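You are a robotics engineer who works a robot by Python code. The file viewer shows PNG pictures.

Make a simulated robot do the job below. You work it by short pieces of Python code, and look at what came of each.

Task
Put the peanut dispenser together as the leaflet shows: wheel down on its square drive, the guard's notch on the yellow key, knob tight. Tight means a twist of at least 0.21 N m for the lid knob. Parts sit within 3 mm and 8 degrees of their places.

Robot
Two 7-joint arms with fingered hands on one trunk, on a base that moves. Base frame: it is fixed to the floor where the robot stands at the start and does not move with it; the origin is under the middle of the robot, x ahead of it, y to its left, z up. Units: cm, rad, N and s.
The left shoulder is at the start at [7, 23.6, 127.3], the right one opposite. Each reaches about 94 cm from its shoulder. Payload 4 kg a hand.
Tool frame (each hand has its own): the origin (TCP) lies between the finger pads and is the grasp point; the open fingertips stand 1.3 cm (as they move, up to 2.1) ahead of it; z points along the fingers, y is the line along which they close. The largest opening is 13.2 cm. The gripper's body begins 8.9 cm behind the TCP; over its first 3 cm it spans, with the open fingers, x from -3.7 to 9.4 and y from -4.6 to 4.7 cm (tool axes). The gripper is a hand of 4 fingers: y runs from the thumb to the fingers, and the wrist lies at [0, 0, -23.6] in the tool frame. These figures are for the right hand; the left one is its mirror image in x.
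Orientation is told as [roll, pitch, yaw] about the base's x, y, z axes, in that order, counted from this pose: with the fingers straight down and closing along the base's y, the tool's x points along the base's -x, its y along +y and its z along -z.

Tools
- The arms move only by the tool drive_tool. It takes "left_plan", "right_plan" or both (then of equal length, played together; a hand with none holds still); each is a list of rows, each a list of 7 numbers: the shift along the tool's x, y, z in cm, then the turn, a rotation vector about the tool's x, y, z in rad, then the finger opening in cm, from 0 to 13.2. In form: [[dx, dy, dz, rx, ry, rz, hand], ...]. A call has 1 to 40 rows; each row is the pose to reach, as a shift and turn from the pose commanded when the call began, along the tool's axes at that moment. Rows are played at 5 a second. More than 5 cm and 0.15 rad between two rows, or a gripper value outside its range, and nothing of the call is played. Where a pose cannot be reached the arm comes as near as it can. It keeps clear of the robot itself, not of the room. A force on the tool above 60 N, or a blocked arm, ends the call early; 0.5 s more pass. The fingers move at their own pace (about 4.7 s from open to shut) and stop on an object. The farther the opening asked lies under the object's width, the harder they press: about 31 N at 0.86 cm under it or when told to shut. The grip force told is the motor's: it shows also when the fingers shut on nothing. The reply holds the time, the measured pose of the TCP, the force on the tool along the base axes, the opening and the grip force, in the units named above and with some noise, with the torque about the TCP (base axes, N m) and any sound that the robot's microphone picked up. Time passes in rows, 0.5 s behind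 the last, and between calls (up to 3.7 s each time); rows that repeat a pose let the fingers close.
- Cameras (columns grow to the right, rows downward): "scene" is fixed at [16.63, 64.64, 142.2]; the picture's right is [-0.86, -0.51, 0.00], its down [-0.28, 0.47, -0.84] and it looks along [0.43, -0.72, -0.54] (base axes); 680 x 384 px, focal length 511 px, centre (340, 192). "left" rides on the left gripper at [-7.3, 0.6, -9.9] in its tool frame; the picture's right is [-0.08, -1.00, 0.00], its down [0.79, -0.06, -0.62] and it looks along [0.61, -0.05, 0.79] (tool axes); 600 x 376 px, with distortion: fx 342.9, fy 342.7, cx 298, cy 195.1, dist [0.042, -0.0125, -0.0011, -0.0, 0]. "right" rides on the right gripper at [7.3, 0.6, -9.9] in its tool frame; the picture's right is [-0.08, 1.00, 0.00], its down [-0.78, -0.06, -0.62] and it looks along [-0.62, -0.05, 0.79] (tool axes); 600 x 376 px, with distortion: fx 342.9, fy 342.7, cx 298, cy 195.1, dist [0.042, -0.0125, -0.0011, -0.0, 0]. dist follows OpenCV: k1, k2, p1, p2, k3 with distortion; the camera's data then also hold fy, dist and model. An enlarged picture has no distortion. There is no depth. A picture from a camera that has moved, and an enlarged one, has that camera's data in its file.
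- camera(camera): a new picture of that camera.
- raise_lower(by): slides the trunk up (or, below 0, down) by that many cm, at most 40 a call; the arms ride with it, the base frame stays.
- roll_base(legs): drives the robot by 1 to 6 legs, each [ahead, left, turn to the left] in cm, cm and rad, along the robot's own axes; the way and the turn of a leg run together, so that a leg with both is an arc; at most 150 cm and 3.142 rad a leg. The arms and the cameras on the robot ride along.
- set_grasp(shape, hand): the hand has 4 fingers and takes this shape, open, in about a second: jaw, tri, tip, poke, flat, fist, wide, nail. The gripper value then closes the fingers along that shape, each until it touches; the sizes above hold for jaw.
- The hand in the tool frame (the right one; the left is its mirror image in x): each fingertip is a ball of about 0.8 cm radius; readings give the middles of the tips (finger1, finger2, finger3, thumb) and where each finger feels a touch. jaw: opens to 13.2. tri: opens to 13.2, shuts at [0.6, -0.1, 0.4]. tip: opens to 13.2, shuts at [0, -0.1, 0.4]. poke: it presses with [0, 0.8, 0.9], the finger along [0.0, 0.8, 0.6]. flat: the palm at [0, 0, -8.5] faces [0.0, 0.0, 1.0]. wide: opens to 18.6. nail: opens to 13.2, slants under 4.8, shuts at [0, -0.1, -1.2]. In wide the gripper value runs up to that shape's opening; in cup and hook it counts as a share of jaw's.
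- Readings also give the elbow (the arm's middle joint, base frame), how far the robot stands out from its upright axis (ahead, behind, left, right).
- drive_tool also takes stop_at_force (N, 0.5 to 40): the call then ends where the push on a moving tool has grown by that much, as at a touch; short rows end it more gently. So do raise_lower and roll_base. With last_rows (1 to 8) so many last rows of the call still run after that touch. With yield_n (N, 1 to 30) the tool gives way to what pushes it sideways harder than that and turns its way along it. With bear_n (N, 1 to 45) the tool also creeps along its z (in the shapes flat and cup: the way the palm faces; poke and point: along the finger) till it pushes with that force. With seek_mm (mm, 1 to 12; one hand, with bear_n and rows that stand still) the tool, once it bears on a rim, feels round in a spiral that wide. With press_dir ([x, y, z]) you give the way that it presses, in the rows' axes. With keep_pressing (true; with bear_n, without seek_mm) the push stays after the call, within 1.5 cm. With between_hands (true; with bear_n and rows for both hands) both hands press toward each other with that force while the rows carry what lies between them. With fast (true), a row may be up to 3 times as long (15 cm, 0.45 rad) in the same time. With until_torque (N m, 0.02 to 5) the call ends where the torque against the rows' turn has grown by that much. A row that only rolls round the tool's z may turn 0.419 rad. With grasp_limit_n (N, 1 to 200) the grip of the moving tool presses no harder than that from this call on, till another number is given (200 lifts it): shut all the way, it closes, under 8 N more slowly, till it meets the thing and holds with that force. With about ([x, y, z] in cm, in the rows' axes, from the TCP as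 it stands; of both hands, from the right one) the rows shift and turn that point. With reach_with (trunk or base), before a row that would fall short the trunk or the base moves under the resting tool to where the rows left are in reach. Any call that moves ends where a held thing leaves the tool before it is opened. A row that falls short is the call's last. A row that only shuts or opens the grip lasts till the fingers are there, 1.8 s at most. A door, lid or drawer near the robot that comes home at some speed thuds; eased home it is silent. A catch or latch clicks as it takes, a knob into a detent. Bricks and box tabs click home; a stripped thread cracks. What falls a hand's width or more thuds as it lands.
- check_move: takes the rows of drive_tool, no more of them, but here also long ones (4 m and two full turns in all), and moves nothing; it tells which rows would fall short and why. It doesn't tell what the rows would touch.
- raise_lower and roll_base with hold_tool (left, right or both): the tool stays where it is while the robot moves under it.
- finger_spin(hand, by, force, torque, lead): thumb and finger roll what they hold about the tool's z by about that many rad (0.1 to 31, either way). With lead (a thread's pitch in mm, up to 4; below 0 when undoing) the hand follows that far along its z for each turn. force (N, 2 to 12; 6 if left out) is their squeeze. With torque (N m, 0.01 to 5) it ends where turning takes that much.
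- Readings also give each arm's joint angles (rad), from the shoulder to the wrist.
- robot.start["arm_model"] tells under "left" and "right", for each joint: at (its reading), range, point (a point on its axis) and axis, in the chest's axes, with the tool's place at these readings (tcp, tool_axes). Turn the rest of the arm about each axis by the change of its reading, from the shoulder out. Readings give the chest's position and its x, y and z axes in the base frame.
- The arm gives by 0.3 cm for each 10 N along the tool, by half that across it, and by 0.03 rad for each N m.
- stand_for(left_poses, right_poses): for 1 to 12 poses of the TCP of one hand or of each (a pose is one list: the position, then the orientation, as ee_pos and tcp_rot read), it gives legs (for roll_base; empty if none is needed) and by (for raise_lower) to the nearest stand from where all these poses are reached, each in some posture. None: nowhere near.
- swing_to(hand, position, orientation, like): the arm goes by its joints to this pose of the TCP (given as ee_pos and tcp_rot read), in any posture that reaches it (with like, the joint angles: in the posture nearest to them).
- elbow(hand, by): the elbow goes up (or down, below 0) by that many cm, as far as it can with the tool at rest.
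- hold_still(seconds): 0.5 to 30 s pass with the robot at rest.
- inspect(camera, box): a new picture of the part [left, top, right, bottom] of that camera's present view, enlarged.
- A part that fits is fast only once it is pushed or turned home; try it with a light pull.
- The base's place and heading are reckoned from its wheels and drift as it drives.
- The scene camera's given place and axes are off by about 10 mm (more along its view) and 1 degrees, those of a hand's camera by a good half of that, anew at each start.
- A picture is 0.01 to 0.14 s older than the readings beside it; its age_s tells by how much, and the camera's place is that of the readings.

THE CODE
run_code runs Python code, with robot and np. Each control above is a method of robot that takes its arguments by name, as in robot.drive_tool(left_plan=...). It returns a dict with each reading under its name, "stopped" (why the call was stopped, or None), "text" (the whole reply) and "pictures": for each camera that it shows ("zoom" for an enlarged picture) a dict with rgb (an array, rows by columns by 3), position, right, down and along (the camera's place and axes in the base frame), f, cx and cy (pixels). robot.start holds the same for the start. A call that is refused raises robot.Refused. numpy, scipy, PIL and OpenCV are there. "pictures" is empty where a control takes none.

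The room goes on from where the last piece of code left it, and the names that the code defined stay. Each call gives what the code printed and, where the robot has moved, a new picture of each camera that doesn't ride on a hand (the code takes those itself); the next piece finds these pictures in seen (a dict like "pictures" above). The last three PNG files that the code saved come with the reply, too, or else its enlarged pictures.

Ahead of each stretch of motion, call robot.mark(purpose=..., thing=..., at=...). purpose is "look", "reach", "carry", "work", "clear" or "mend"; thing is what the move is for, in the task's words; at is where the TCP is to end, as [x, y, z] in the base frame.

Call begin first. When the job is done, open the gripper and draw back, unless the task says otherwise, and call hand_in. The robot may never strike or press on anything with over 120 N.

Request:
begin()

```text
The code runs in /workdir/runs/start0.
time: 0.0
left_ee_pos: [47.97, -7.38, 109.35]
left_tcp_rot: [0.001, 0.001, 0.0]
left_contact_force: [0.2, 0.4, 0.0]
left_torque: [0.03, 0.0, -0.01]
left_opening: 13.19
left_finger_force: 0.0
left_shape: jaw
left_fingertips: [[-2.29, 7.39, 0.47], [0.02, 7.46, 0.49], [2.33, 7.44, 0.49], [-0.04, -7.56, 0.38]]
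left_joint angles: [2.08, -0.012, -1.792, 1.541, -1.358, 0.515, -1.59]
left_elbow: [37.52, 19.96, 143.56]
right_ee_pos: [35.96, -47.11, 116.77]
right_tcp_rot: [0.0, 0.004, 0.0]
right_contact_force: [-1.3, 0.7, -1.2]
right_torque: [-0.02, -0.01, -0.03]
right_opening: 13.18
right_finger_force: 0.1
right_shape: jaw
right_fingertips: [[2.31, 7.39, 0.57], [-0.03, 7.42, 0.46], [-2.28, 7.4, 0.55], [0.06, -7.47, 0.37]]
right_joint angles: [0.173, 2.318, -0.073, 2.082, -1.272, 0.695, 0.524]
right_elbow: [5.82, -49.22, 150.94]
trunk travel left (down, up): [-75.2, 18.8]
robot x, y, heading: [0.12, 0.12, -0.001]
stands out: [58.0, 28.8, 29.4, 57.6]
chest position: [0.33, -0.16, 127.33]
chest axes: [[1.0, 0.0, -0.0028], [0.0, 1.0, 0.0019], [0.0028, -0.0019, 1.0]]
at 0 s; pictures: scene
```

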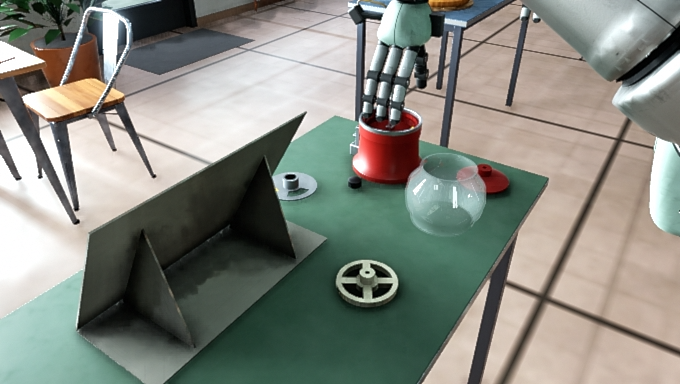

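```python
from PIL import Image
import json
def save(p,name,scale=1):
    im=Image.fromarray(np.asarray(p['rgb']).astype(np.uint8))
    if scale!=1: im=im.resize((int(im.width*scale),int(im.height*scale)),Image.LANCZOS)
    im.save(name)
print(robot.start.keys())
print(robot.start['arm_model'])
L=robot.camera(camera='left'); R=robot.camera(camera='right'); S=robot.camera(camera='scene')
print(L['text'])
for r,n in((L,'left'),(R,'right'),(S,'scene')):
    p=r['pictures'][n]; print({k:v for k,v in p.items() if k!='rgb'})
    save(p,n+'0.png',2)
```

```text
dict_keys(['stopped', 'text', 'time', 'left_ee_pos', 'left_tcp_rot', 'left_contact_force', 'left_torque', 'left_opening', 'left_finger_force', 'left_shape', 'left_fingertips', 'left_joint angles', 'left_elbow', 'right_ee_pos', 'right_tcp_rot', 'right_contact_force', 'right_torque', 'right_opening', 'right_finger_force', 'right_shape', 'right_fingertips', 'right_joint angles', 'right_elbow', 'trunk travel left (down, up)', 'robot x, y, heading', 'stands out', 'chest position', 'chest axes', 'pictures', 'arm_model'])
{'left': {'at': [2.08078, -0.01204, -1.79176, 1.54165, -1.35822, 0.51487, -1.58912], 'range': [[-1.15192, 2.96706], [-0.40143, 2.56563], [-2.56563, 2.56563], [0.03491, 2.51327], [-1.46608, 1.46608], [-2.00713, 2.00713], [-3.00197, 3.00197]], 'point': [[6.65, 16.47, 0.02], [6.65, 23.79, 0.0], [15.73, 23.68, 5.11], [37.22, 20.34, 16.43], [43.38, -6.94, 12.93], [47.28, -6.89, 6.11], [47.3, -6.9, 0.61]], 'axis': [[0.0, -1.0, 0.0019], [-0.4905, 0.0017, 0.8714], [-0.8714, 0.011, -0.4905], [0.4809, 0.2175, -0.8494], [-0.8682, -0.0174, -0.496], [-0.0184, 0.9998, -0.0028], [-0.004, 0.0027, 1.0]], 'slides': [False, False, False, False, False, False, False], 'tcp': [47.37, -6.95, -17.52], 'tool_axes': [[-1.0, -0.0001, -0.004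], [-0.0001, 1.0, -0.0027], [0.004, -0.0027, -1.0]]}, 'right': {'at': [0.17331, 2.3171, -0.07418, 2.08288, -1.27287, 0.69394, 0.52395], 'range': [[-1.15192, 2.96706], [-0.40143, 2.56563], [-2.56563, 2.56563], [0.03491, 2.51327], [-1.46608, 1.46608], [-2.00713, 2.00713], [-3.00197, 3.00197]], 'point': [[6.65, -15.98, 0.08], [6.65, -23.31, 0.09], [5.41, -30.95, 7.07], [5.63, -48.93, 23.74], [32.67, -42.17, 19.52], [35.21, -46.53, 13.51], [35.24, -46.55, 8.01]], 'axis': [[0.0, -1.0, 0.0019], [-0.9845, -0.0003, -0.1751], [-0.1189, -0.7329, 0.6699], [-0.0553, 0.6785, 0.7325], [0.3821, -0.6634, 0.6433], [0.8656, 0.5008, 0.0023], [0.0044, -0.0031, -1.0]], 'slides': [False, False, False, False, False, False, False], 'tcp': [35.32, -46.6, -10.12], 'tool_axes': [[-1.0, -0.0005, -0.0044], [-0.0005, 1.0, -0.0031], [0.0044, -0.0031, -1.0]]}}
taken
{'position': array([ 55.23,  -6.85, 119.22]), 'right': array([ 0.0767, -0.9971, -0.0013]), 'down': array([-0.7839, -0.0611,  0.6179]), 'along': array([-0.6163, -0.0463, -0.7862]), 'f': 342.9, 'cx': 298.0, 'cy': 195.1, 'fy': 342.7, 'dist': array([ 0.042 , -0.0125, -0.0011, -0.    ,  0.    ]), 'model': 'radial', 'age_s': 0.042}
{'position': array([ 28.58, -46.44, 126.67]), 'right': array([0.0767, 0.997 , 0.0018]), 'down': array([ 0.7859, -0.0616,  0.6153]), 'along': array([ 0.6137, -0.0458, -0.7882]), 'f': 342.9, 'cx': 298.0, 'cy': 195.1, 'fy': 342.7, 'dist': array([ 0.042 , -0.0125, -0.0011, -0.    ,  0.    ]), 'model': 'radial', 'age_s': 0.029}
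{'position': array([ 16.63,  64.64, 142.2 ]), 'right': array([-0.8609, -0.5087,  0.    ]), 'down': array([-0.2761,  0.4673, -0.8398]), 'along': array([ 0.4272, -0.723 , -0.5428]), 'f': 510.6, 'cx': 340.0, 'cy': 192.0, 'age_s': 0.042}
at 0 s; pictures: left0.png, right0.png, scene0.png
```

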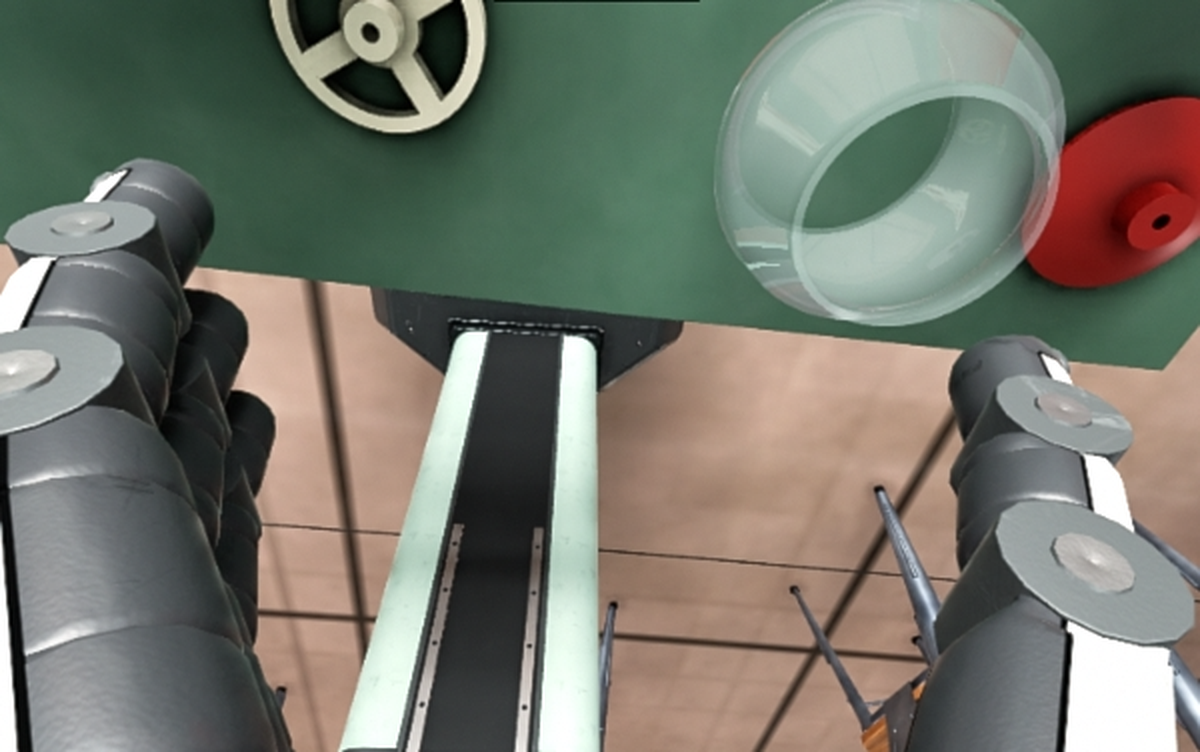

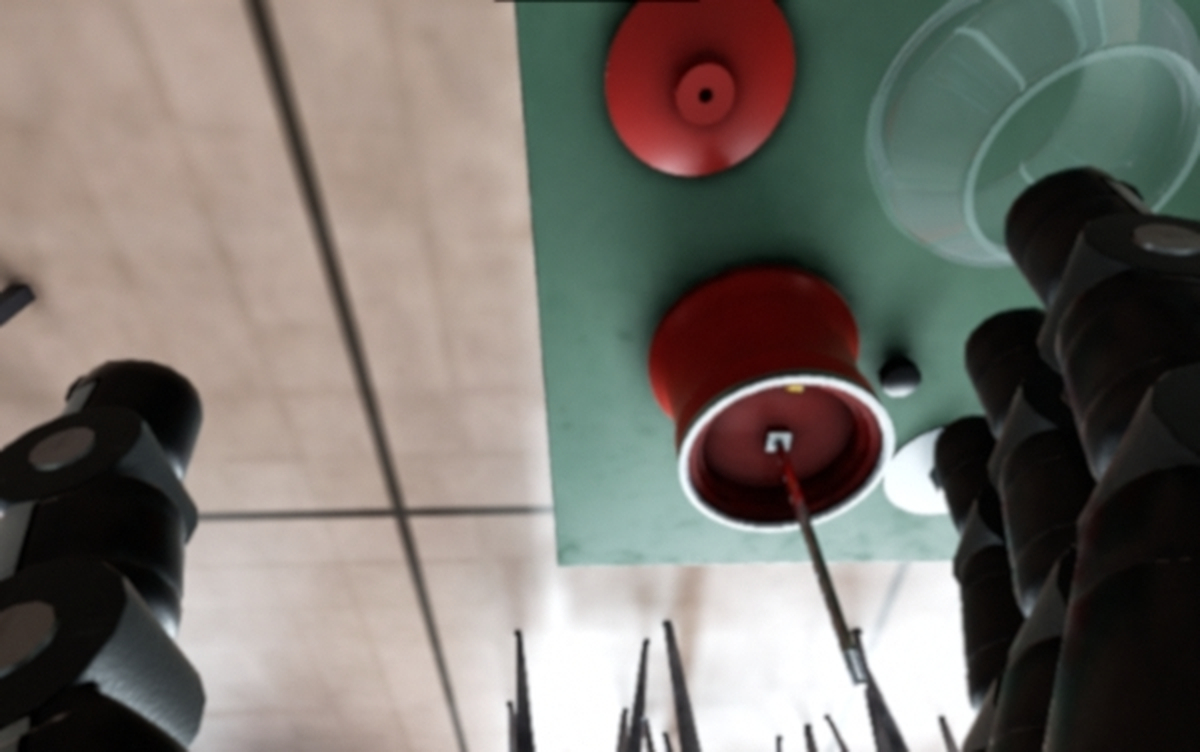

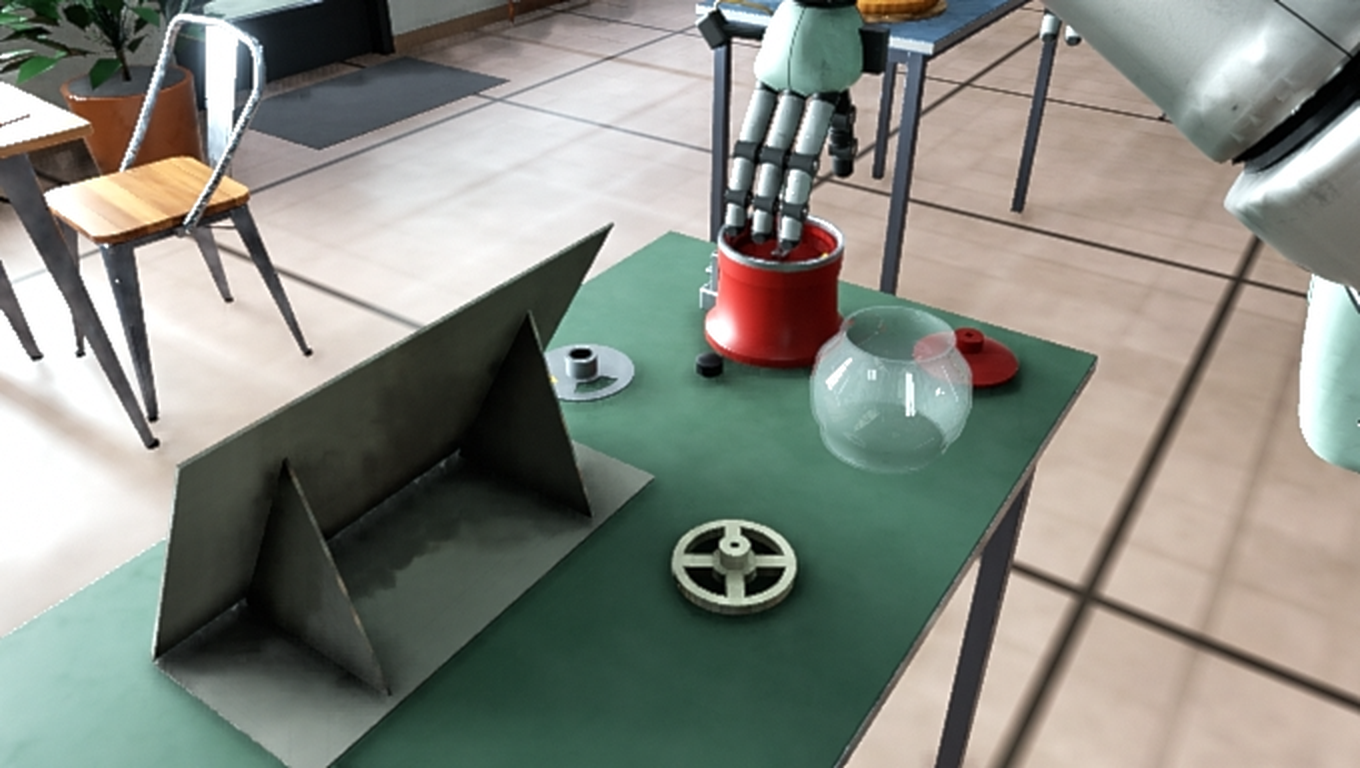

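```python
import cv2
from scipy.spatial.transform import Rotation as Rot
from scipy.optimize import least_squares
np.set_printoptions(precision=3,suppress=True,linewidth=160)
def camR(p): 
    M=np.array([p['right'],p['down'],p['along']],float)
    u,s,vt=np.linalg.svd(M); return u@vt
def KD(p):
    K=np.array([[p['f'],0,p['cx']],[0,p.get('fy',p['f']),p['cy']],[0,0,1.]])
    D=np.array(p['dist'],float) if p.get('dist') is not None else np.zeros(5)
    return K,D
def ray(p,u,v):
    K,D=KD(p)
    x=cv2.undistortPoints(np.array([[[u,v]]],float),K,D)[0,0]
    d=camR(p).T@np.array([x[0],x[1],1.]); return np.array(p['position'],float),d/np.linalg.norm(d)
def proj(p,P):
    K,D=KD(p); P=np.atleast_2d(np.array(P,float))
    X=(P-np.array(p['position']))@camR(p).T
    return cv2.projectPoints(X,np.zeros(3),np.zeros(3),K,D)[0][:,0]
def onz(p,u,v,z):
    o,d=ray(p,u,v); return o+d*(z-o[2])/d[2]
def tri(*obs):
    A=np.zeros((3,3));b=np.zeros(3);rs=[]
    for p,u,v in obs:
        o,d=ray(p,u,v);M=np.eye(3)-np.outer(d,d);A+=M;b+=M@o;rs.append((o,M))
    X=np.linalg.solve(A,b); return X,[float(np.linalg.norm(M@(X-o))) for o,M in rs]
L0=L['pictures']['left'];R0=R['pictures']['right'];S0=S['pictures']['scene']
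print('wheel top',tri((L0,185.5,16),(S0,367.8,272.5)))
print('lid top',tri((L0,580,110.5),(S0,485,166),(R0,352.5,47.5)))
print('corner',tri((L0,581.5,184.5),(S0,548.5,178)))
print('corner2',tri((R0,279,282.5),(S0,335,116)))
print('knob',tri((R0,450,189),(S0,354.5,179.5)))
def insp(cam,box,name):
    r=robot.inspect(camera=cam,box=box); p=r['pictures']['zoom']; save(p,name); 
    print(name,p['rgb'].shape,{k:v for k,v in p.items() if k!='rgb'}); return p
Z1=insp('scene',[260,90,440,210],'z1.png')
Z2=insp('right',[310,160,480,290],'z2.png')
Z3=insp('scene',[260,160,330,210],'z3.png')
```

```text
wheel top (array([47.027,  3.667, 81.362]), [0.057200744723897516, 0.057200744723895657])
lid top (array([ 40.452, -40.522,  82.509]), [0.7847378736109218, 0.8004793192686177, 0.35884986807104496])
corner (array([ 27.174, -51.674,  77.511]), [0.5968438988727084, 0.5968438988727343])
corner2 (array([ 89.346, -55.204,  78.869]), [0.29685865563815345, 0.2968586556381659])
knob (array([ 65.028, -23.743,  80.621]), [0.08569670721932825, 0.08569670721930171])
z1.png (384, 680, 3) {'position': array([ 16.63,  64.64, 142.2 ]), 'right': array([-0.861, -0.509,  0.   ]), 'down': array([-0.276,  0.467, -0.84 ]), 'along': array([ 0.427, -0.723, -0.543]), 'f': 1633.9, 'cx': 308.0, 'cy': 326.4, 'age_s': 0.042}
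z2.png (377, 600, 3) {'position': array([ 28.58, -46.44, 126.67]), 'right': array([0.077, 0.997, 0.002]), 'down': array([ 0.786, -0.062,  0.615]), 'along': array([ 0.614, -0.046, -0.788]), 'f': 995.0, 'cx': 21.2, 'cy': 101.6, 'age_s': 0.029}
z3.png (384, 680, 3) {'position': array([ 16.63,  64.64, 142.2 ]), 'right': array([-0.861, -0.509,  0.   ]), 'down': array([-0.276,  0.467, -0.84 ]), 'along': array([ 0.427, -0.723, -0.543]), 'f': 3921.5, 'cx': 685.6, 'cy': 245.8, 'age_s': 0.042}
at 0 s; pictures: z1.png, z2.png, z3.png
```

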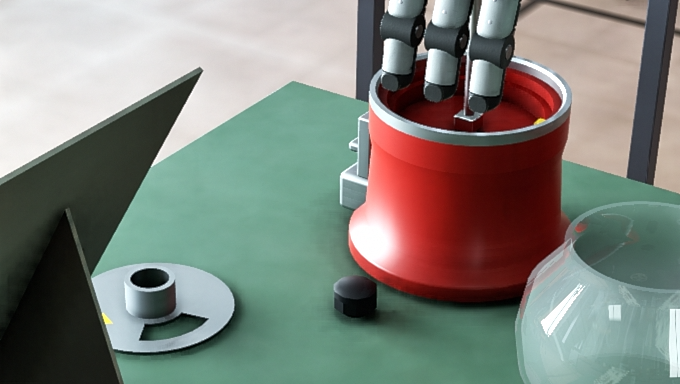

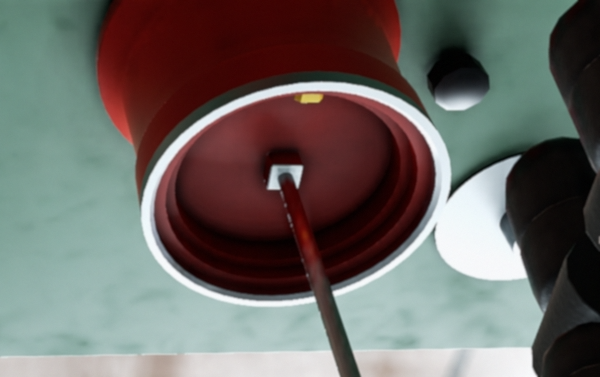

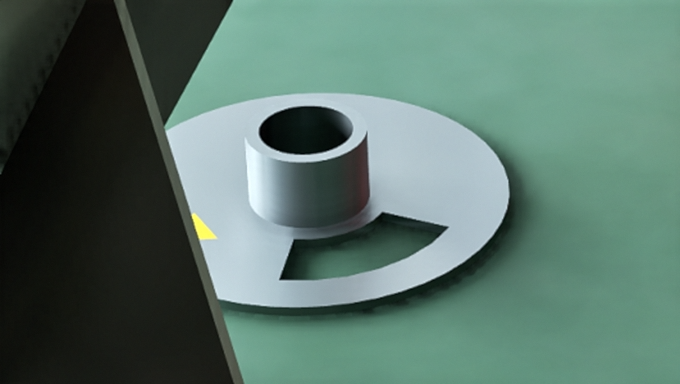

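```python
zt=78
for n,(u,v) in dict(sb1=(157,660),sb2=(654,478),sb3=(310,790),in1=(245,600),in2=(461,455),g1=(389,692),g2=(590,517),guard=(581,374),knob=(709,372),globe=(885,440),wheel=(735,573),base=(778,333)).items():
    print(n,onz(S0,u/2,v/2,zt))
for z in (95,98,100,102,105):
    print(z,onz(S0,90,232.5,z),onz(S0,306,112,z))
print('sq',tri((Z1,468,117),(Z2,285,177)))
print('key',tri((Z1,540,121),(Z2,311,99)))
for z in (100,104,106,108,110,112): print(z,onz(R0,430,340,z))
Z4=insp('scene',[330,250,405,315],'z4.png')
Z5=insp('scene',[395,140,520,245],'z5.png')
Z6=insp('left',[120,0,260,80],'z6.png')
```

```text
sb1 [82.809 36.6   78.   ]
sb2 [60.499 -4.421 78.   ]
sb3 [62.719 38.795 78.   ]
in1 [82.176 28.327 78.   ]
in2 [79.918  2.548 78.   ]
g1 [64.151 29.389 78.   ]
g2 [62.614  3.87  78.   ]
guard [ 78.285 -16.819  78.   ]
knob [ 65.541 -24.861  78.   ]
globe [ 42.715 -22.527  78.   ]
wheel [46.95   3.594 78.   ]
base [ 62.569 -37.286  78.   ]
95 [80.67  30.802 95.   ] [ 77.212 -22.865  95.   ]
98 [76.6   32.952 98.   ] [ 73.362 -17.304  98.   ]
100 [ 73.886  34.386 100.   ] [ 70.795 -13.596 100.   ]
102 [ 71.173  35.82  102.   ] [ 68.228  -9.888 102.   ]
105 [ 67.102  37.971 105.   ] [ 64.377  -4.326 105.   ]
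sq (array([ 62.538, -35.885,  89.896]), [0.3313847903452717, 0.33138479034525703])
key (array([ 56.704, -35.482,  91.141]), [0.3198661927307648, 0.31986619273075695])
100 [ 77.471 -30.943 100.   ]
104 [ 70.138 -33.268 104.   ]
106 [ 66.472 -34.43  106.   ]
108 [ 62.806 -35.592 108.   ]
110 [ 59.139 -36.754 110.   ]
112 [ 55.473 -37.916 112.   ]
z4.png (384, 680, 3) {'position': array([ 16.63,  64.64, 142.2 ]), 'right': array([-0.861, -0.509,  0.   ]), 'down': array([-0.276,  0.467, -0.84 ]), 'along': array([ 0.427, -0.723, -0.543]), 'f': 3016.5, 'cx': 177.5, 'cy': -342.6, 'age_s': 0.042}
z5.png (384, 680, 3) {'position': array([ 16.63,  64.64, 142.2 ]), 'right': array([-0.861, -0.509,  0.   ]), 'down': array([-0.276,  0.467, -0.84 ]), 'along': array([ 0.427, -0.723, -0.543]), 'f': 1867.4, 'cx': -89.7, 'cy': 190.2, 'age_s': 0.042}
z6.png (377, 600, 3) {'position': array([ 55.23,  -6.85, 119.22]), 'right': array([ 0.077, -0.997, -0.001]), 'down': array([-0.784, -0.061,  0.618]), 'along': array([-0.616, -0.046, -0.786]), 'f': 1491.5, 'cx': 763.0, 'cy': 836.8, 'age_s': 0.042}
at 0 s; pictures: z4.png, z5.png, z6.png
```

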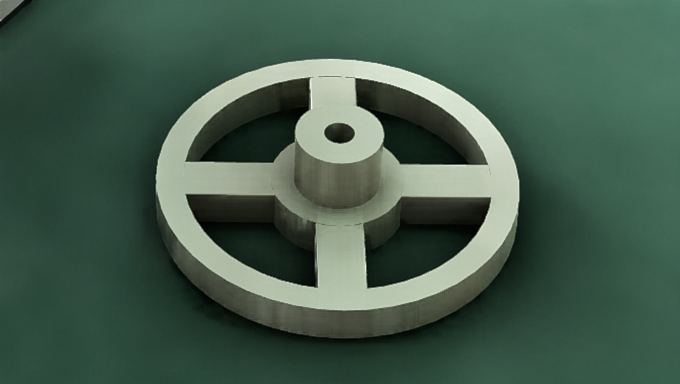

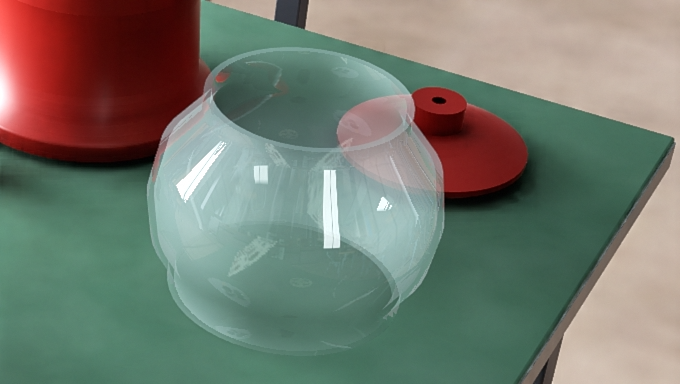

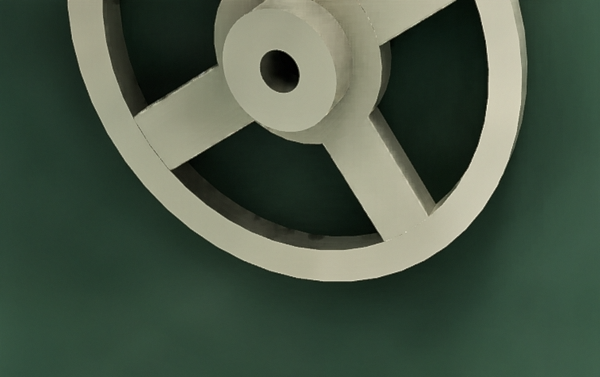

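```python
from scipy.spatial.transform import Slerp
from scipy.interpolate import CubicSpline, PchipInterpolator
RD=np.diag([-1.,1,-1])
def rpy2R(r): return Rot.from_euler('xyz',r).as_matrix()@RD
def R2rpy(R): return Rot.from_matrix(R@RD.T).as_euler('xyz')
def TR(tilt,yaw,roll=0): return rpy2R(np.radians([roll,-tilt,yaw]))
last=robot.start
def meas(h,r=None):
    r=r or last; return np.array(r[h+'_ee_pos'],float),rpy2R(r[h+'_tcp_rot'])
cmd={h:meas(h) for h in('left','right')}
opn={'left':13.2,'right':13.2}
def rows_from(h,poses,start=None):
    p0,Rc=start or cmd[h]
    return [[*map(float,Rc.T@(np.array(p)-p0)),*map(float,Rot.from_matrix(Rc.T@R_).as_rotvec()),float(o)] for p,R_,o in poses]
def path(h,wps,step=3.5,rstep=0.11,n=None,start=None,o0=None):
    p0,Rc=start or cmd[h]
    P=[p0]+[np.array(w[0],float) for w in wps]; Rs=[Rc]+[w[1] for w in wps]; O=[opn[h] if o0 is None else o0]+[w[2] for w in wps]
    d=[max(np.linalg.norm(P[i+1]-P[i])/step,Rot.from_matrix(Rs[i].T@Rs[i+1]).magnitude()/rstep,0.3) for i in range(len(wps))]
    s=np.r_[0,np.cumsum(d)]
    fp=PchipInterpolator(s,np.array(P)) if len(P)>2 else (lambda t:P[0]+(P[1]-P[0])*t/s[-1])
    fr=Slerp(s,Rot.from_matrix(np.array(Rs)))
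    n=n or max(2,int(np.ceil(s[-1]))+2)
    w=np.ones(n)
    if n>=5: w[0]=w[-1]=0.35; w[1]=w[-2]=0.75
    t=np.minimum(np.cumsum(w)/w.sum()*s[-1],s[-1])
    return [(fp(x),fr(x).as_matrix(),float(np.interp(x,s,O))) for x in t]
def show(r,hs=('left','right')):
    print('t',r.get('time'),'stopped:',r['stopped'])
    for h in hs:
        print(' ',h,r[h+'_ee_pos'],np.degrees(r[h+'_tcp_rot']).round(1),'F',r[h+'_contact_force'],'T',r[h+'_torque'],'open',r[h+'_opening'],'grip',r[h+'_finger_force'])
    known=('time','left_','right_','trunk','robot x','stands','chest')
    for l in r['text'].split('\n'):
        if not l.startswith(known) or 'touch' in l or 'mean' in l: print('  |',l)
def run(plans,**kw):
    global last
    a={h+'_plan':rows_from(h,ps) for h,ps in plans.items()}
    r=robot.drive_tool(**a,**kw); last=r
    for h,ps in plans.items():
        opn[h]=ps[-1][2]
        if r['stopped'] or any(k in kw for k in('bear_n','yield_n')): cmd[h]=meas(h,r)
        else: cmd[h]=(np.array(ps[-1][0],float),ps[-1][1])
    show(r,tuple(plans)); return r
def chk(plans):
    r=robot.check_move(**{h+'_plan':rows_from(h,ps) for h,ps in plans.items()}); print(r['text']); return r
for P,t in(((80,14,121),12),((80,14,117),12),((78,14,120),10),((82,14,121),18)):
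    print(P,t); chk({'left':path('left',[(P,TR(t,0),13.2)])})
```

```text
(80, 14, 121) 12
left hand would fall short: row 11, 12, 13, 14 (row 11: joint 3 at its end (1 is at the shoulder); short by 2.7 cm and 0.017 rad; another posture of the arm reaches the last pose; with reach_with the robot looks for a place from which the rows are in reach)
left fingertips at the last pose, as now bent (base frame): [[82.2, 21.5, 121.1], [80.0, 21.5, 120.6], [77.7, 21.5, 120.2], [80.0, 6.5, 120.8]]
(80, 14, 117) 12
left hand would fall short: row 11, 12, 13, 14 (row 11: joint 3 at its end (1 is at the shoulder); short by 0.8 cm and 0.0 rad; another posture of the arm reaches the last pose; with reach_with the robot looks for a place from which the rows are in reach)
left fingertips at the last pose, as now bent (base frame): [[82.2, 21.5, 117.1], [80.0, 21.5, 116.6], [77.7, 21.5, 116.2], [80.0, 6.5, 116.8]]
(78, 14, 120) 10
left hand would fall short: row 10, 11, 12, 13 (row 10: joint 3 at its end (1 is at the shoulder); short by 0.6 cm and 0.0 rad; another posture of the arm reaches the last pose; with reach_with the robot looks for a place from which the rows are in reach)
left fingertips at the last pose, as now bent (base frame): [[80.2, 21.5, 120.0], [78.0, 21.5, 119.6], [75.7, 21.5, 119.2], [77.9, 6.5, 119.8]]
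(82, 14, 121) 18
left hand would fall short: row 11, 12, 13, 14 (row 11: joint 3 at its end (1 is at the shoulder); short by 0.6 cm and 0.0 rad; another posture of the arm reaches the last pose; with reach_with the robot looks for a place from which the rows are in reach)
left fingertips at the last pose, as now bent (base frame): [[84.2, 21.5, 121.4], [82.0, 21.5, 120.7], [79.8, 21.5, 119.9], [82.0, 6.5, 120.8]]
at 0 s; pictures: scene
```

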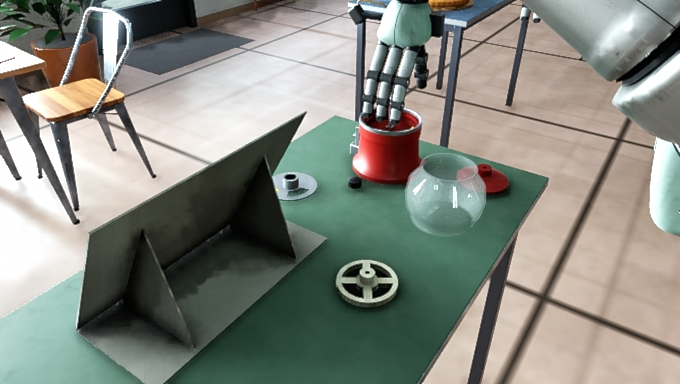

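```python
def handcam(h,P,R_):
    s=1 if h=='right' else -1
    c=dict(R0 if h=='right' else L0); c.pop('rgb')
    c['position']=np.array(P)+R_@np.array([7.3*s,0.6,-9.9])
    if h=='right': ax=[[-0.0767,0.997,0],[-0.7835,-0.061,-0.618],[-0.6165,-0.046,0.786]]
    else: ax=[[-0.0767,-0.997,0],[0.7835,-0.061,-0.618],[0.6165,-0.046,0.786]]
    for k,a in zip(('right','down','along'),ax): c[k]=R_@np.array(a)
    return c
board=[(82.8,36.6,78),(79.8,-7,78),(69,37,103.5),(66,-7,103.5)]
for P,t,y in(((82,15,119),20,-4),((81,15,118),18,-4),((83,15,120),24,-4),((79,15,118),14,-4),((82,15,119),20,-10),((84,15,122),28,-6)):
    print(P,t,y); r=robot.check_move(left_plan=rows_from('left',path('left',[(P,TR(t,y),13.2)]))); print(r['text'].split('\n')[0][:140])
    print(proj(handcam('left',P,TR(t,y)),board).round().tolist())
```

```text
(82, 15, 119) 20 -4
left hand would fall short: row 13, 14 (row 13: joint 3 at its end (1 is at the shoulder); short by 2.8 cm and 0.017 rad; another posture of
[[143.0, 100.0], [436.0, 121.0], [42.0, 278.0], [530.0, 300.0]]
(81, 15, 118) 18 -4
left hand would fall short: row 13, 14 (row 13: joint 3 at its end (1 is at the shoulder); short by 2.5 cm and 0.017 rad; another posture of
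[[138.0, 83.0], [442.0, 105.0], [34.0, 266.0], [537.0, 290.0]]
(83, 15, 120) 24 -4
left hand would fall short: row 14, 15 (row 14: joint 3 at its end (1 is at the shoulder); short by 1.4 cm and 0.017 rad; another posture of
[[147.0, 127.0], [430.0, 146.0], [45.0, 299.0], [525.0, 320.0]]
(79, 15, 118) 14 -4
left hand would fall short: row 12, 13, 14 (row 12: joint 3 at its end (1 is at the shoulder); short by 0.7 cm and 0.0 rad; another posture 
[[133.0, 45.0], [450.0, 70.0], [32.0, 229.0], [541.0, 256.0]]
(82, 15, 119) 20 -10
left hand would fall short: row 13, 14 (row 13: joint 3 at its end (1 is at the shoulder); short by 2.4 cm and 0.017 rad; another posture of
[[145.0, 116.0], [439.0, 105.0], [65.0, 299.0], [552.0, 278.0]]
(84, 15, 122) 28 -6
left hand would fall short: row 15 (row 15: joint 3 at its end (1 is at the shoulder); short by 1.1 cm and 0.017 rad; another posture of the
[[154.0, 157.0], [423.0, 165.0], [62.0, 324.0], [522.0, 328.0]]
at 0 s; pictures: scene
```

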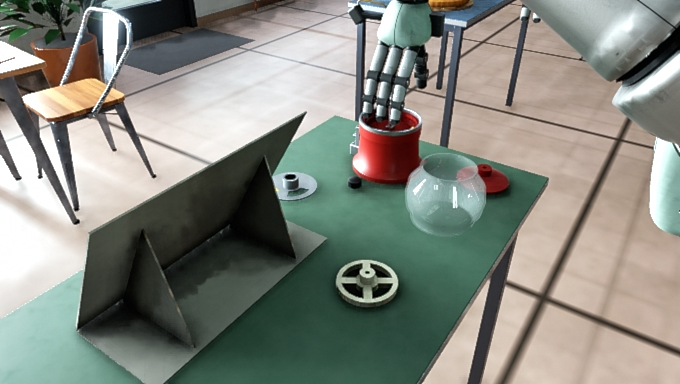

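```python
AM=robot.start['arm_model']
def chest(r=None):
    r=r or last; return np.array(r['chest position'],float),np.array(r['chest axes'],float).T
def fk(h,q,ch=None,pts=False):
    m=AM[h]; cp,cR=ch or chest()
    Rm=np.eye(3);t=np.zeros(3);J=[]
    for i in range(7):
        a=np.array(m['axis'][i]);a=a/np.linalg.norm(a);p=np.array(m['point'][i])
        J.append(cp+cR@(Rm@p+t))
        Ri=Rot.from_rotvec(a*(q[i]-m['at'][i])).as_matrix()
        t=t+Rm@(p-Ri@p);Rm=Rm@Ri
    P=cp+cR@(Rm@np.array(m['tcp'])+t);Rt=cR@Rm@np.array(m['tool_axes']).T
    return (P,Rt,np.array(J)) if pts else (P,Rt)
def ik(h,P,R_,q0,ch=None,wc=0.02):
    rg=np.array(AM[h]['range']);mid=rg.mean(1);half=(rg[:,1]-rg[:,0])/2
    def f(q):
        p,r=fk(h,q,ch); return np.r_[p-P,30*Rot.from_matrix(r@R_.T).as_rotvec(),0.3*((q-mid)/half)**6,wc*(q-q0)]
    s=least_squares(f,np.clip(q0,rg[:,0]+1e-3,rg[:,1]-1e-3),bounds=(rg[:,0],rg[:,1]))
    return s.x,np.linalg.norm(s.fun[:6])
for h in('left','right'): print(fk(h,last[h+'_joint angles'])[0],last[h+'_ee_pos'])
qL=np.array(last['left_joint angles'])
for P,t,y in(((80,15,120),12,-4),((81,15,120),14,-4),((80,15,118),12,-4),((78,15,120),10,-4)):
    q,e=ik('left',np.array(P),TR(t,y),qL); print(P,t,q,e,fk('left',q,pts=True)[2][3])
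    print(proj(handcam('left',P,TR(t,y)),board).round().tolist())
for P,t,y in(((80,15,119),14,0),((80,15,119),14,4),((79,15,119),14,0),((78,15,119),12,0)):
    print(P,t,y); r=robot.check_move(left_plan=rows_from('left',path('left',[(P,TR(t,y),13.2)]))); print(r['text'].split('\n')[0][:140])
```

```text
[ 47.659  -7.078 109.637] [47.97, -7.38, 109.35]
[ 35.671 -46.718 117.08 ] [35.96, -47.11, 116.77]
(80, 15, 120) 12 [ 2.046 -0.082 -2.566  0.486 -1.115  0.994 -2.486] 3.4425766955731727 [ 38.845  19.093 140.788]
[[138.0, 41.0], [445.0, 66.0], [52.0, 220.0], [523.0, 245.0]]
(81, 15, 120) 14 [ 2.033 -0.083 -2.566  0.464 -1.082  0.976 -2.468] 3.3074132748904144 [ 39.007  19.034 140.376]
[[141.0, 60.0], [441.0, 84.0], [54.0, 237.0], [521.0, 261.0]]
(80, 15, 118) 12 [ 2.014 -0.084 -2.566  0.476 -1.103  0.983 -2.479] 3.000189371097189 [ 39.247  18.996 139.756]
[[132.0, 42.0], [451.0, 67.0], [37.0, 232.0], [536.0, 258.0]]
(78, 15, 120) 10 [ 2.068 -0.081 -2.566  0.52  -1.169  1.019 -2.515] 2.975639702834552 [ 38.545  19.12  141.488]
[[133.0, 12.0], [452.0, 39.0], [46.0, 192.0], [529.0, 220.0]]
(80, 15, 119) 14 0
left hand would fall short: row 12, 13, 14 (row 12: joint 3 at its end (1 is at the shoulder); short by 3.1 cm and 0.017 rad; another postur
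(80, 15, 119) 14 4
left hand would fall short: row 12, 13, 14 (row 12: joint 3 at its end (1 is at the shoulder); short by 3.5 cm and 0.017 rad; another postur
(79, 15, 119) 14 0
left hand would fall short: row 12, 13, 14 (row 12: joint 3 at its end (1 is at the shoulder); short by 1.3 cm and 0.0 rad; another posture 
(78, 15, 119) 12 0
left hand would fall short: row 12, 13, 14 (row 12: joint 3 at its end (1 is at the shoulder); short by 1.9 cm and 0.017 rad; another postur
at 0 s; pictures: scene
```

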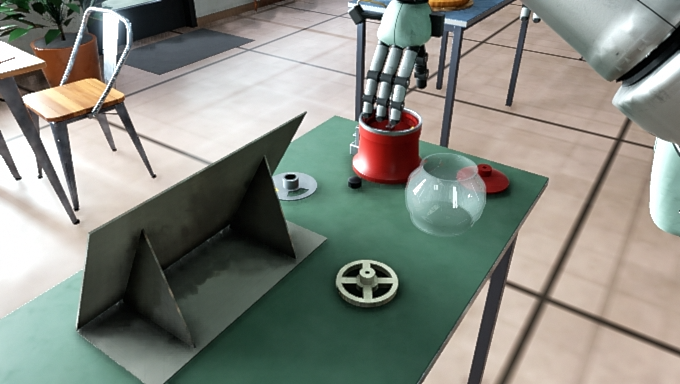

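```python
for P,t,y,ro in(((80,10,120),14,-4,6),((80,8,120),14,0,8),((78,10,120),12,0,6),((78,12,119),12,0,3),((77,13,118),12,-4,0),((80,20,120),14,-4,-6),((80,6,121),14,0,10)):
    print(P,t,y); r=robot.check_move(left_plan=rows_from('left',path('left',[(P,TR(t,y,ro),13.2)]))); print(r['text'].split('\n')[0][:140])
    c=handcam('left',P,TR(t,y,ro));print(c['position'],proj(c,board).round().tolist())
```

```text
(80, 10, 120) 14 -4
left hand would fall short: row 10, 11, 12, 13 (row 10: joint 3 at its end (1 is at the shoulder); short by 2.5 cm and 0.017 rad; another po
[ 84.644   9.236 131.38 ] [[143.0, 50.0], [441.0, 83.0], [29.0, 210.0], [493.0, 270.0]]
(80, 8, 120) 14 0
left hand would fall short: row 9, 10, 11, 12, 13 (row 9: joint 3 at its end (1 is at the shoulder); short by 1.2 cm and 0.017 rad; the last
[ 84.691   7.216 131.359] [[142.0, 34.0], [436.0, 93.0], [8.0, 183.0], [463.0, 281.0]]
(78, 10, 120) 12 0
left hand would fall short: row 10, 11, 12, 13 (row 10: joint 3 at its end (1 is at the shoulder); short by 2.1 cm and 0.017 rad; another po
[ 83.08    9.562 131.21 ] [[139.0, 8.0], [446.0, 66.0], [12.0, 164.0], [485.0, 253.0]]
(78, 12, 119) 12 0
left hand would fall short: row 11, 12, 13 (row 11: joint 3 at its end (1 is at the shoulder); short by 3.3 cm and 0.017 rad; another postur
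[ 83.078  12.081 130.219] [[130.0, 9.0], [446.0, 65.0], [5.0, 178.0], [501.0, 254.0]]
(77, 13, 118) 12 -4
left hand would fall short: row 12, 13 (row 12: joint 3 at its end (1 is at the shoulder); short by 1.4 cm and 0.0 rad; another posture of t
[ 82.112  13.244 129.201] [[111.0, 16.0], [441.0, 44.0], [-1.0, 200.0], [524.0, 230.0]]
(80, 20, 120) 14 -4
left hand would fall short: row 13, 14, 15 (row 13: joint 3 at its end (1 is at the shoulder); short by 1.9 cm and 0.017 rad; another postur
[ 84.819  21.299 131.258] [[140.0, 55.0], [441.0, 68.0], [83.0, 241.0], [544.0, 231.0]]
(80, 6, 121) 14 0
left hand would fall short: row 9, 10, 11, 12, 13 (row 9: joint 3 at its end (1 is at the shoulder); short by 3.0 cm and 0.017 rad; the last
[ 84.699   4.872 132.327] [[145.0, 32.0], [431.0, 93.0], [11.0, 171.0], [444.0, 276.0]]
at 0 s; pictures: scene
```

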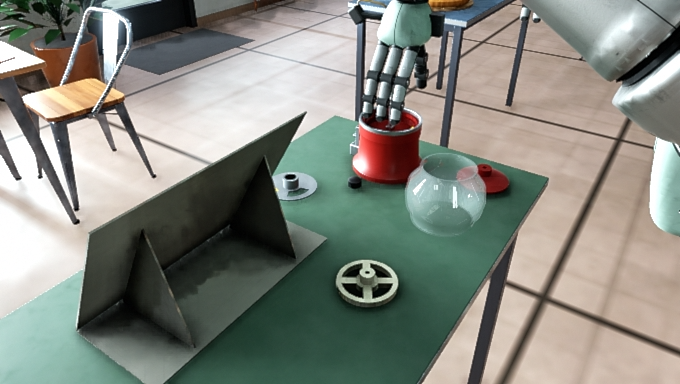

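```python
def ikall(h,P,R_,n=25,ch=None,q0=None,tol=0.05):
    rg=np.array(AM[h]['range']);rng=np.random.default_rng(0);out=[]
    q0=np.array(last[h+'_joint angles']) if q0 is None else q0
    for i in range(n):
        q,e=ik(h,np.array(P,float),R_,q0 if i==0 else rng.uniform(rg[:,0],rg[:,1]),ch)
        if e<tol and all(np.linalg.norm(q-o)>0.4 for o in out): out.append(q)
    return sorted(out,key=lambda q:np.linalg.norm(q-q0))
for P,t in(((79,15,119),14),((77,15,118),14)):
    print(P)
    for q in ikall('left',P,TR(t,-4)): print(q,np.linalg.norm(q-qL).round(2),fk('left',q,pts=True)[2][3])
for P,t,y,ro in(((77,15,118),14,-4,0),((78,15,118),16,-4,0),((79,15,119),20,-4,0)):
    print(P,t,y); r=robot.check_move(left_plan=rows_from('left',path('left',[(P,TR(t,y,ro),13.2)]))); print(r['text'].split('\n')[0][:140])
```

```text
(79, 15, 119)
[ 1.621 -0.184 -0.154  0.316  0.837 -1.749  0.885] 4.53 [ 40.843  16.809 132.153]
[ 1.632 -0.055  0.132  0.295 -0.844 -1.736  2.37 ] 5.14 [ 41.427  22.141 132.59 ]
(77, 15, 118)
[ 1.635 -0.209 -0.219  0.259  1.2   -1.78   0.555] 4.56 [ 40.555  15.784 132.589]
[ 1.319 -0.108 -0.1    0.899  0.135 -1.978  1.521] 4.69 [ 41.168  19.595 121.788]
[ 1.64  -0.04   0.2    0.251 -1.199 -1.771  2.699] 5.43 [ 41.412  22.878 132.843]
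(77, 15, 118) 14 -4
every row is in reach
(78, 15, 118) 16 -4
every row is in reach
(79, 15, 119) 20 -4
every row is in reach
at 0 s; pictures: scene
```

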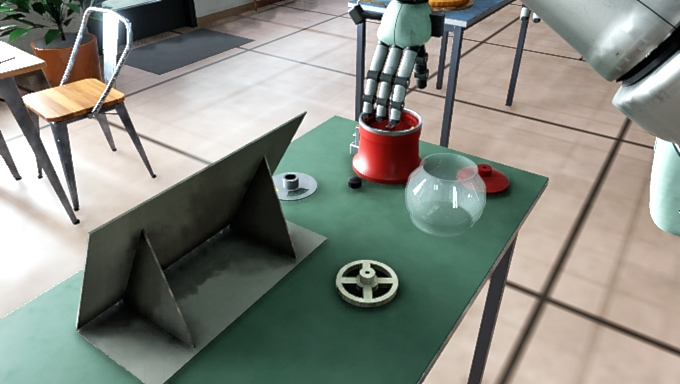

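```python
robot.mark(purpose='look',thing='leaflet',at=[77,15,118])
r=run({'left':path('left',[((77,15,118),TR(14,-4),13.2)])})
print(r['pictures'].keys())
def cam(n,name=None,scale=2):
    global last
    r=robot.camera(camera=n); p=r['pictures'][n]
    if name: save(p,name,scale)
    return p
L1=cam('left','l1.png')
```

```text
t 4.2 stopped: None
  left [76.87, 15.08, 118.1] [ -0.1 -14.3  -3.8] F [0.7, 0.4, -0.1] T [0.01, 0.01, 0.0] open 13.2 grip 0.2
  | left joints allow a turn about the tool's z of: [0.0, 0.0]
dict_keys([])
at 4 s; pictures: scene, l1.png
```

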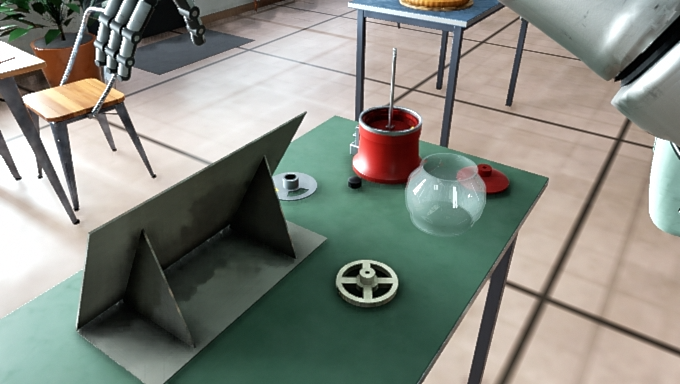

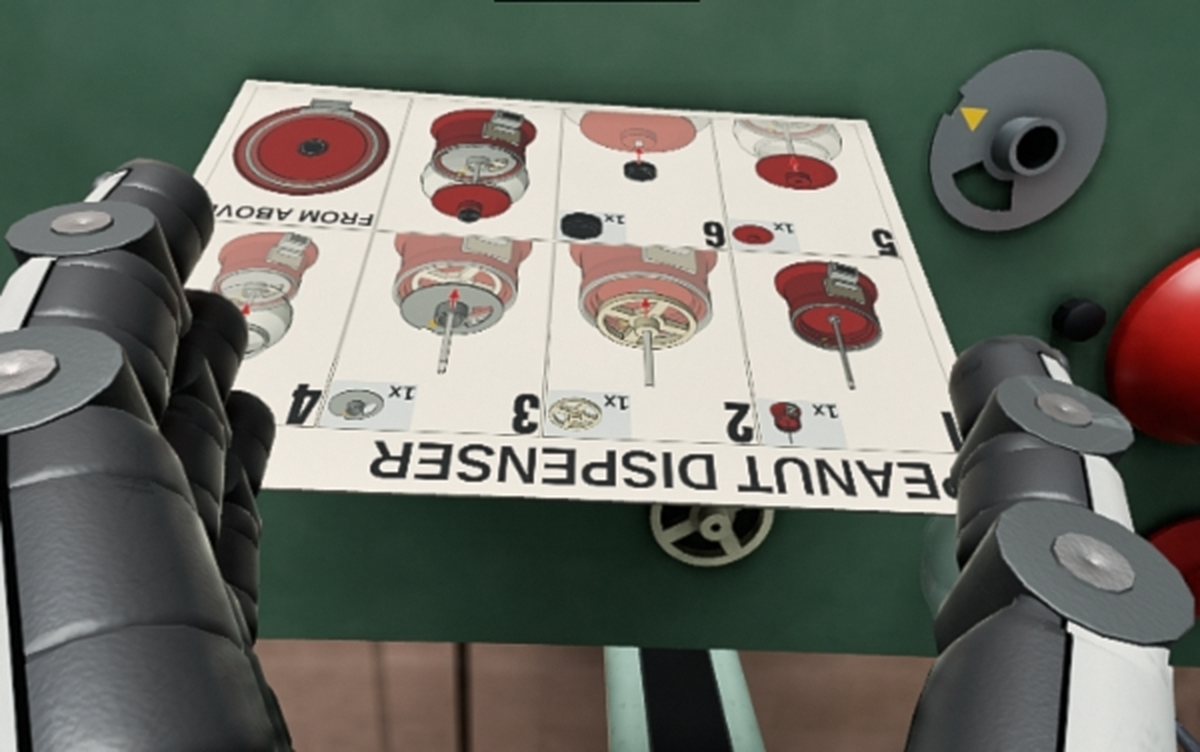

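```python
def zoom(camn,box):
    return robot.inspect(camera=camn,box=[int(round(b)) for b in box])['pictures']['zoom']
def tile(ps,name,cols=2,rot=False):
    ims=[np.asarray(p['rgb'] if isinstance(p,dict) else p).astype(np.uint8) for p in ps]
    if rot: ims=[i[::-1,::-1] for i in ims]
    H=max(i.shape[0] for i in ims);W=max(i.shape[1] for i in ims);rows=(len(ims)+cols-1)//cols
    o=np.zeros((H*rows,W*cols,3),np.uint8)
    for k,i in enumerate(ims): o[k//cols*H:k//cols*H+i.shape[0],k%cols*W:k%cols*W+i.shape[1]]=i
    Image.fromarray(o).save(name)
ps=[zoom('left',b) for b in([260,115,390,205],[165,110,290,200],[70,105,200,195],[350,50,450,125])]
tile(ps,'a.png',rot=True)
ps=[zoom('left',b) for b in([270,45,370,120],[190,45,290,120],[100,35,210,115],[360,120,470,205])]
tile(ps,'b.png',rot=True)
G1=zoom('left',[440,15,580,125]); save(G1,'c.png',2)
K1=zoom('left',[500,135,600,195]); W1=zoom('left',[310,235,410,295])
```

```text
at 4 s; pictures: a.png, b.png, c.png
```

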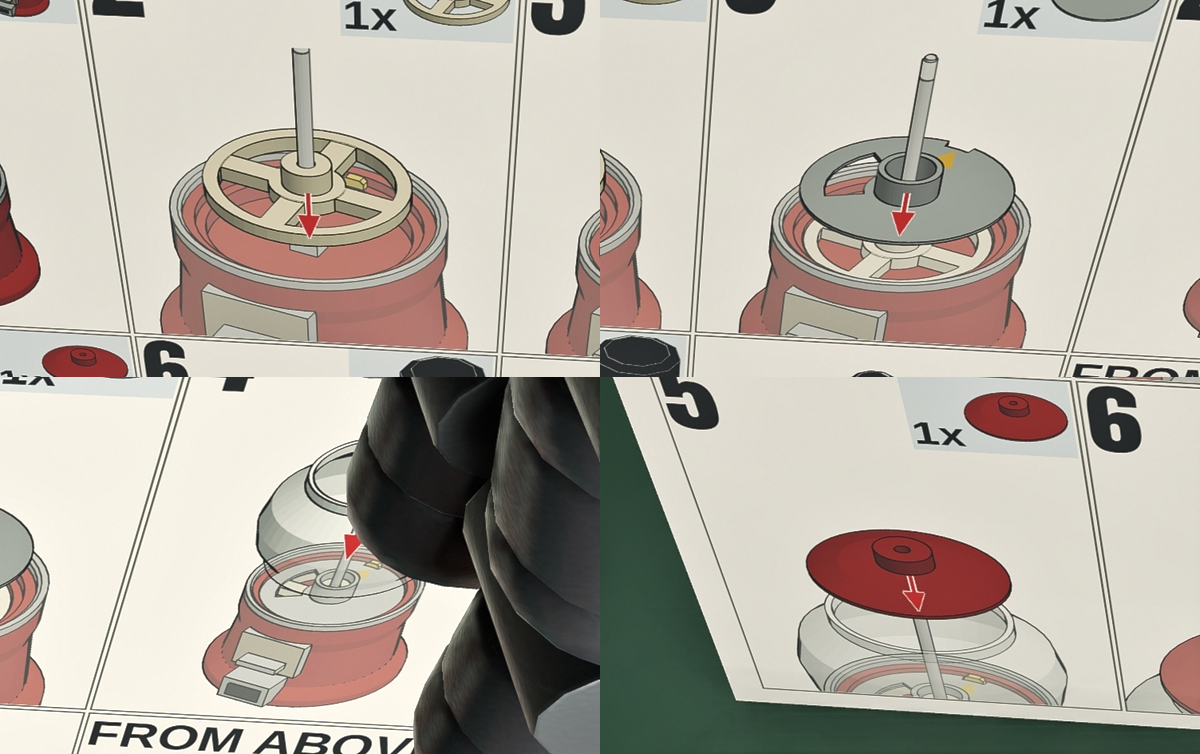

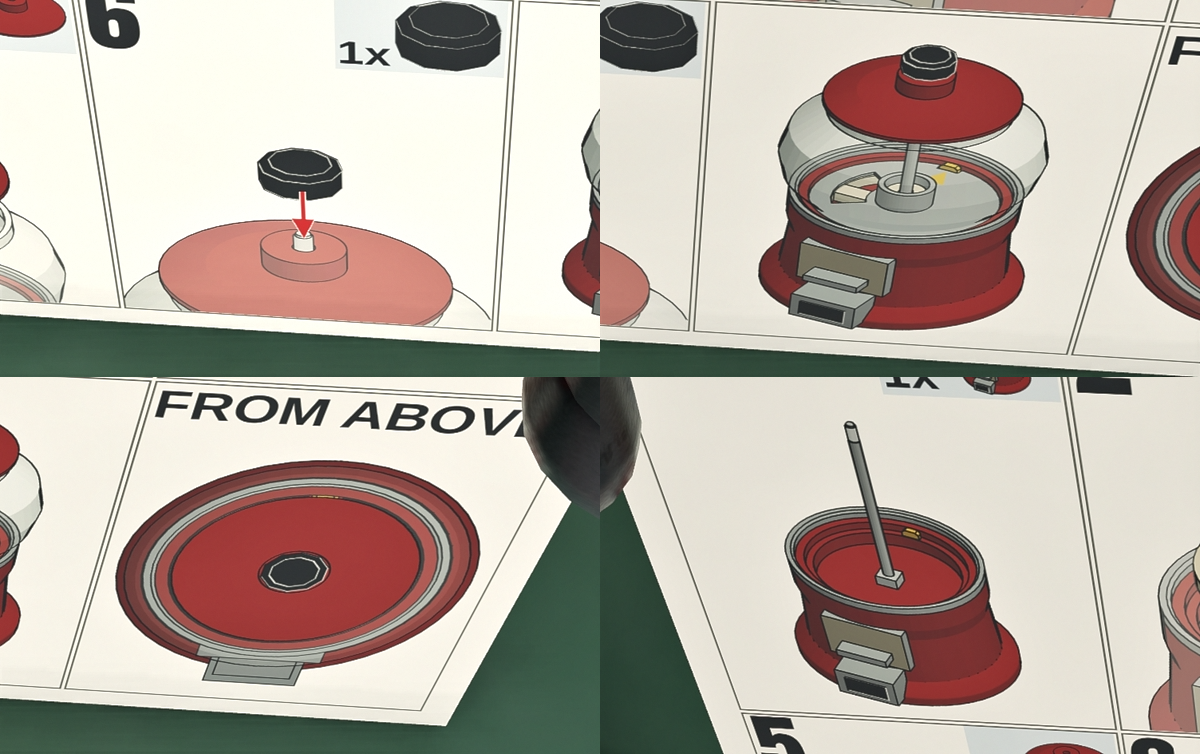

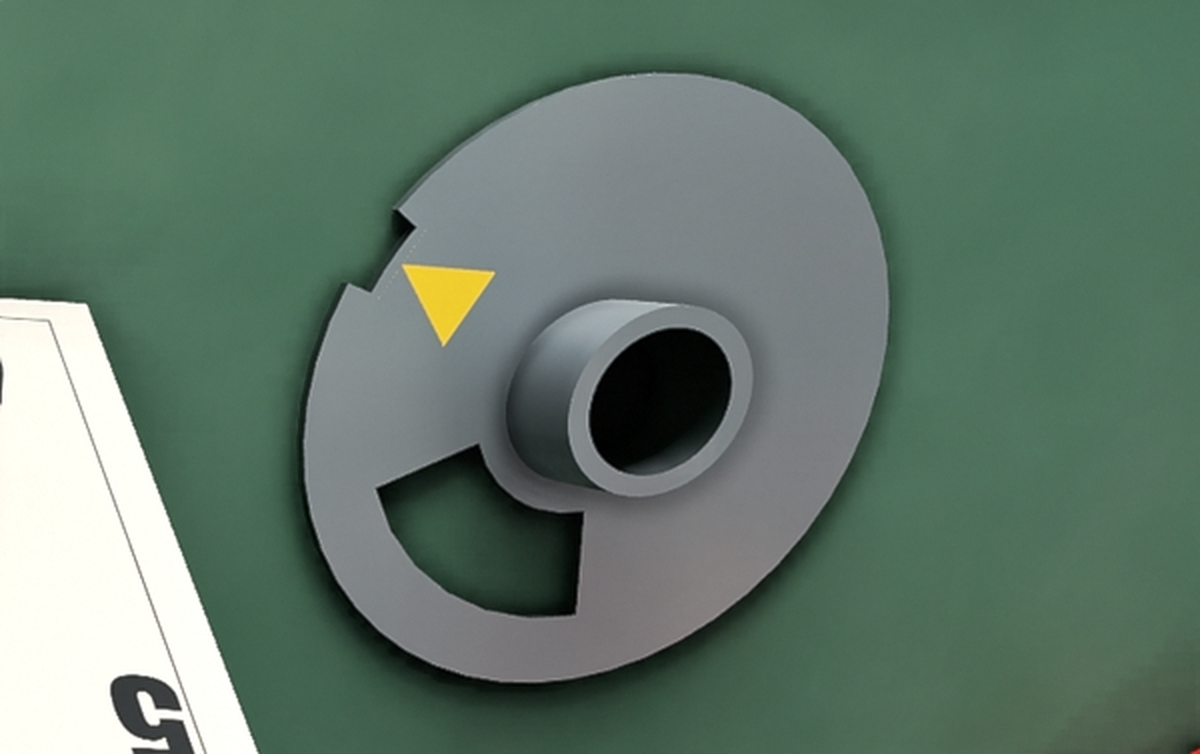

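```python
SB=zoom('scene',[345,95,435,145]); save(SB,'a.png',2)
ST=zoom('scene',[349,35,439,85]); 
RB=zoom('right',[330,180,460,270]); save(RB,'b.png',2)
RT=zoom('right',[385,300,475,356]); 
tile([ST,RT,K1,W1],'c.png')
```

```text
at 4 s; pictures: a.png, b.png, c.png
```

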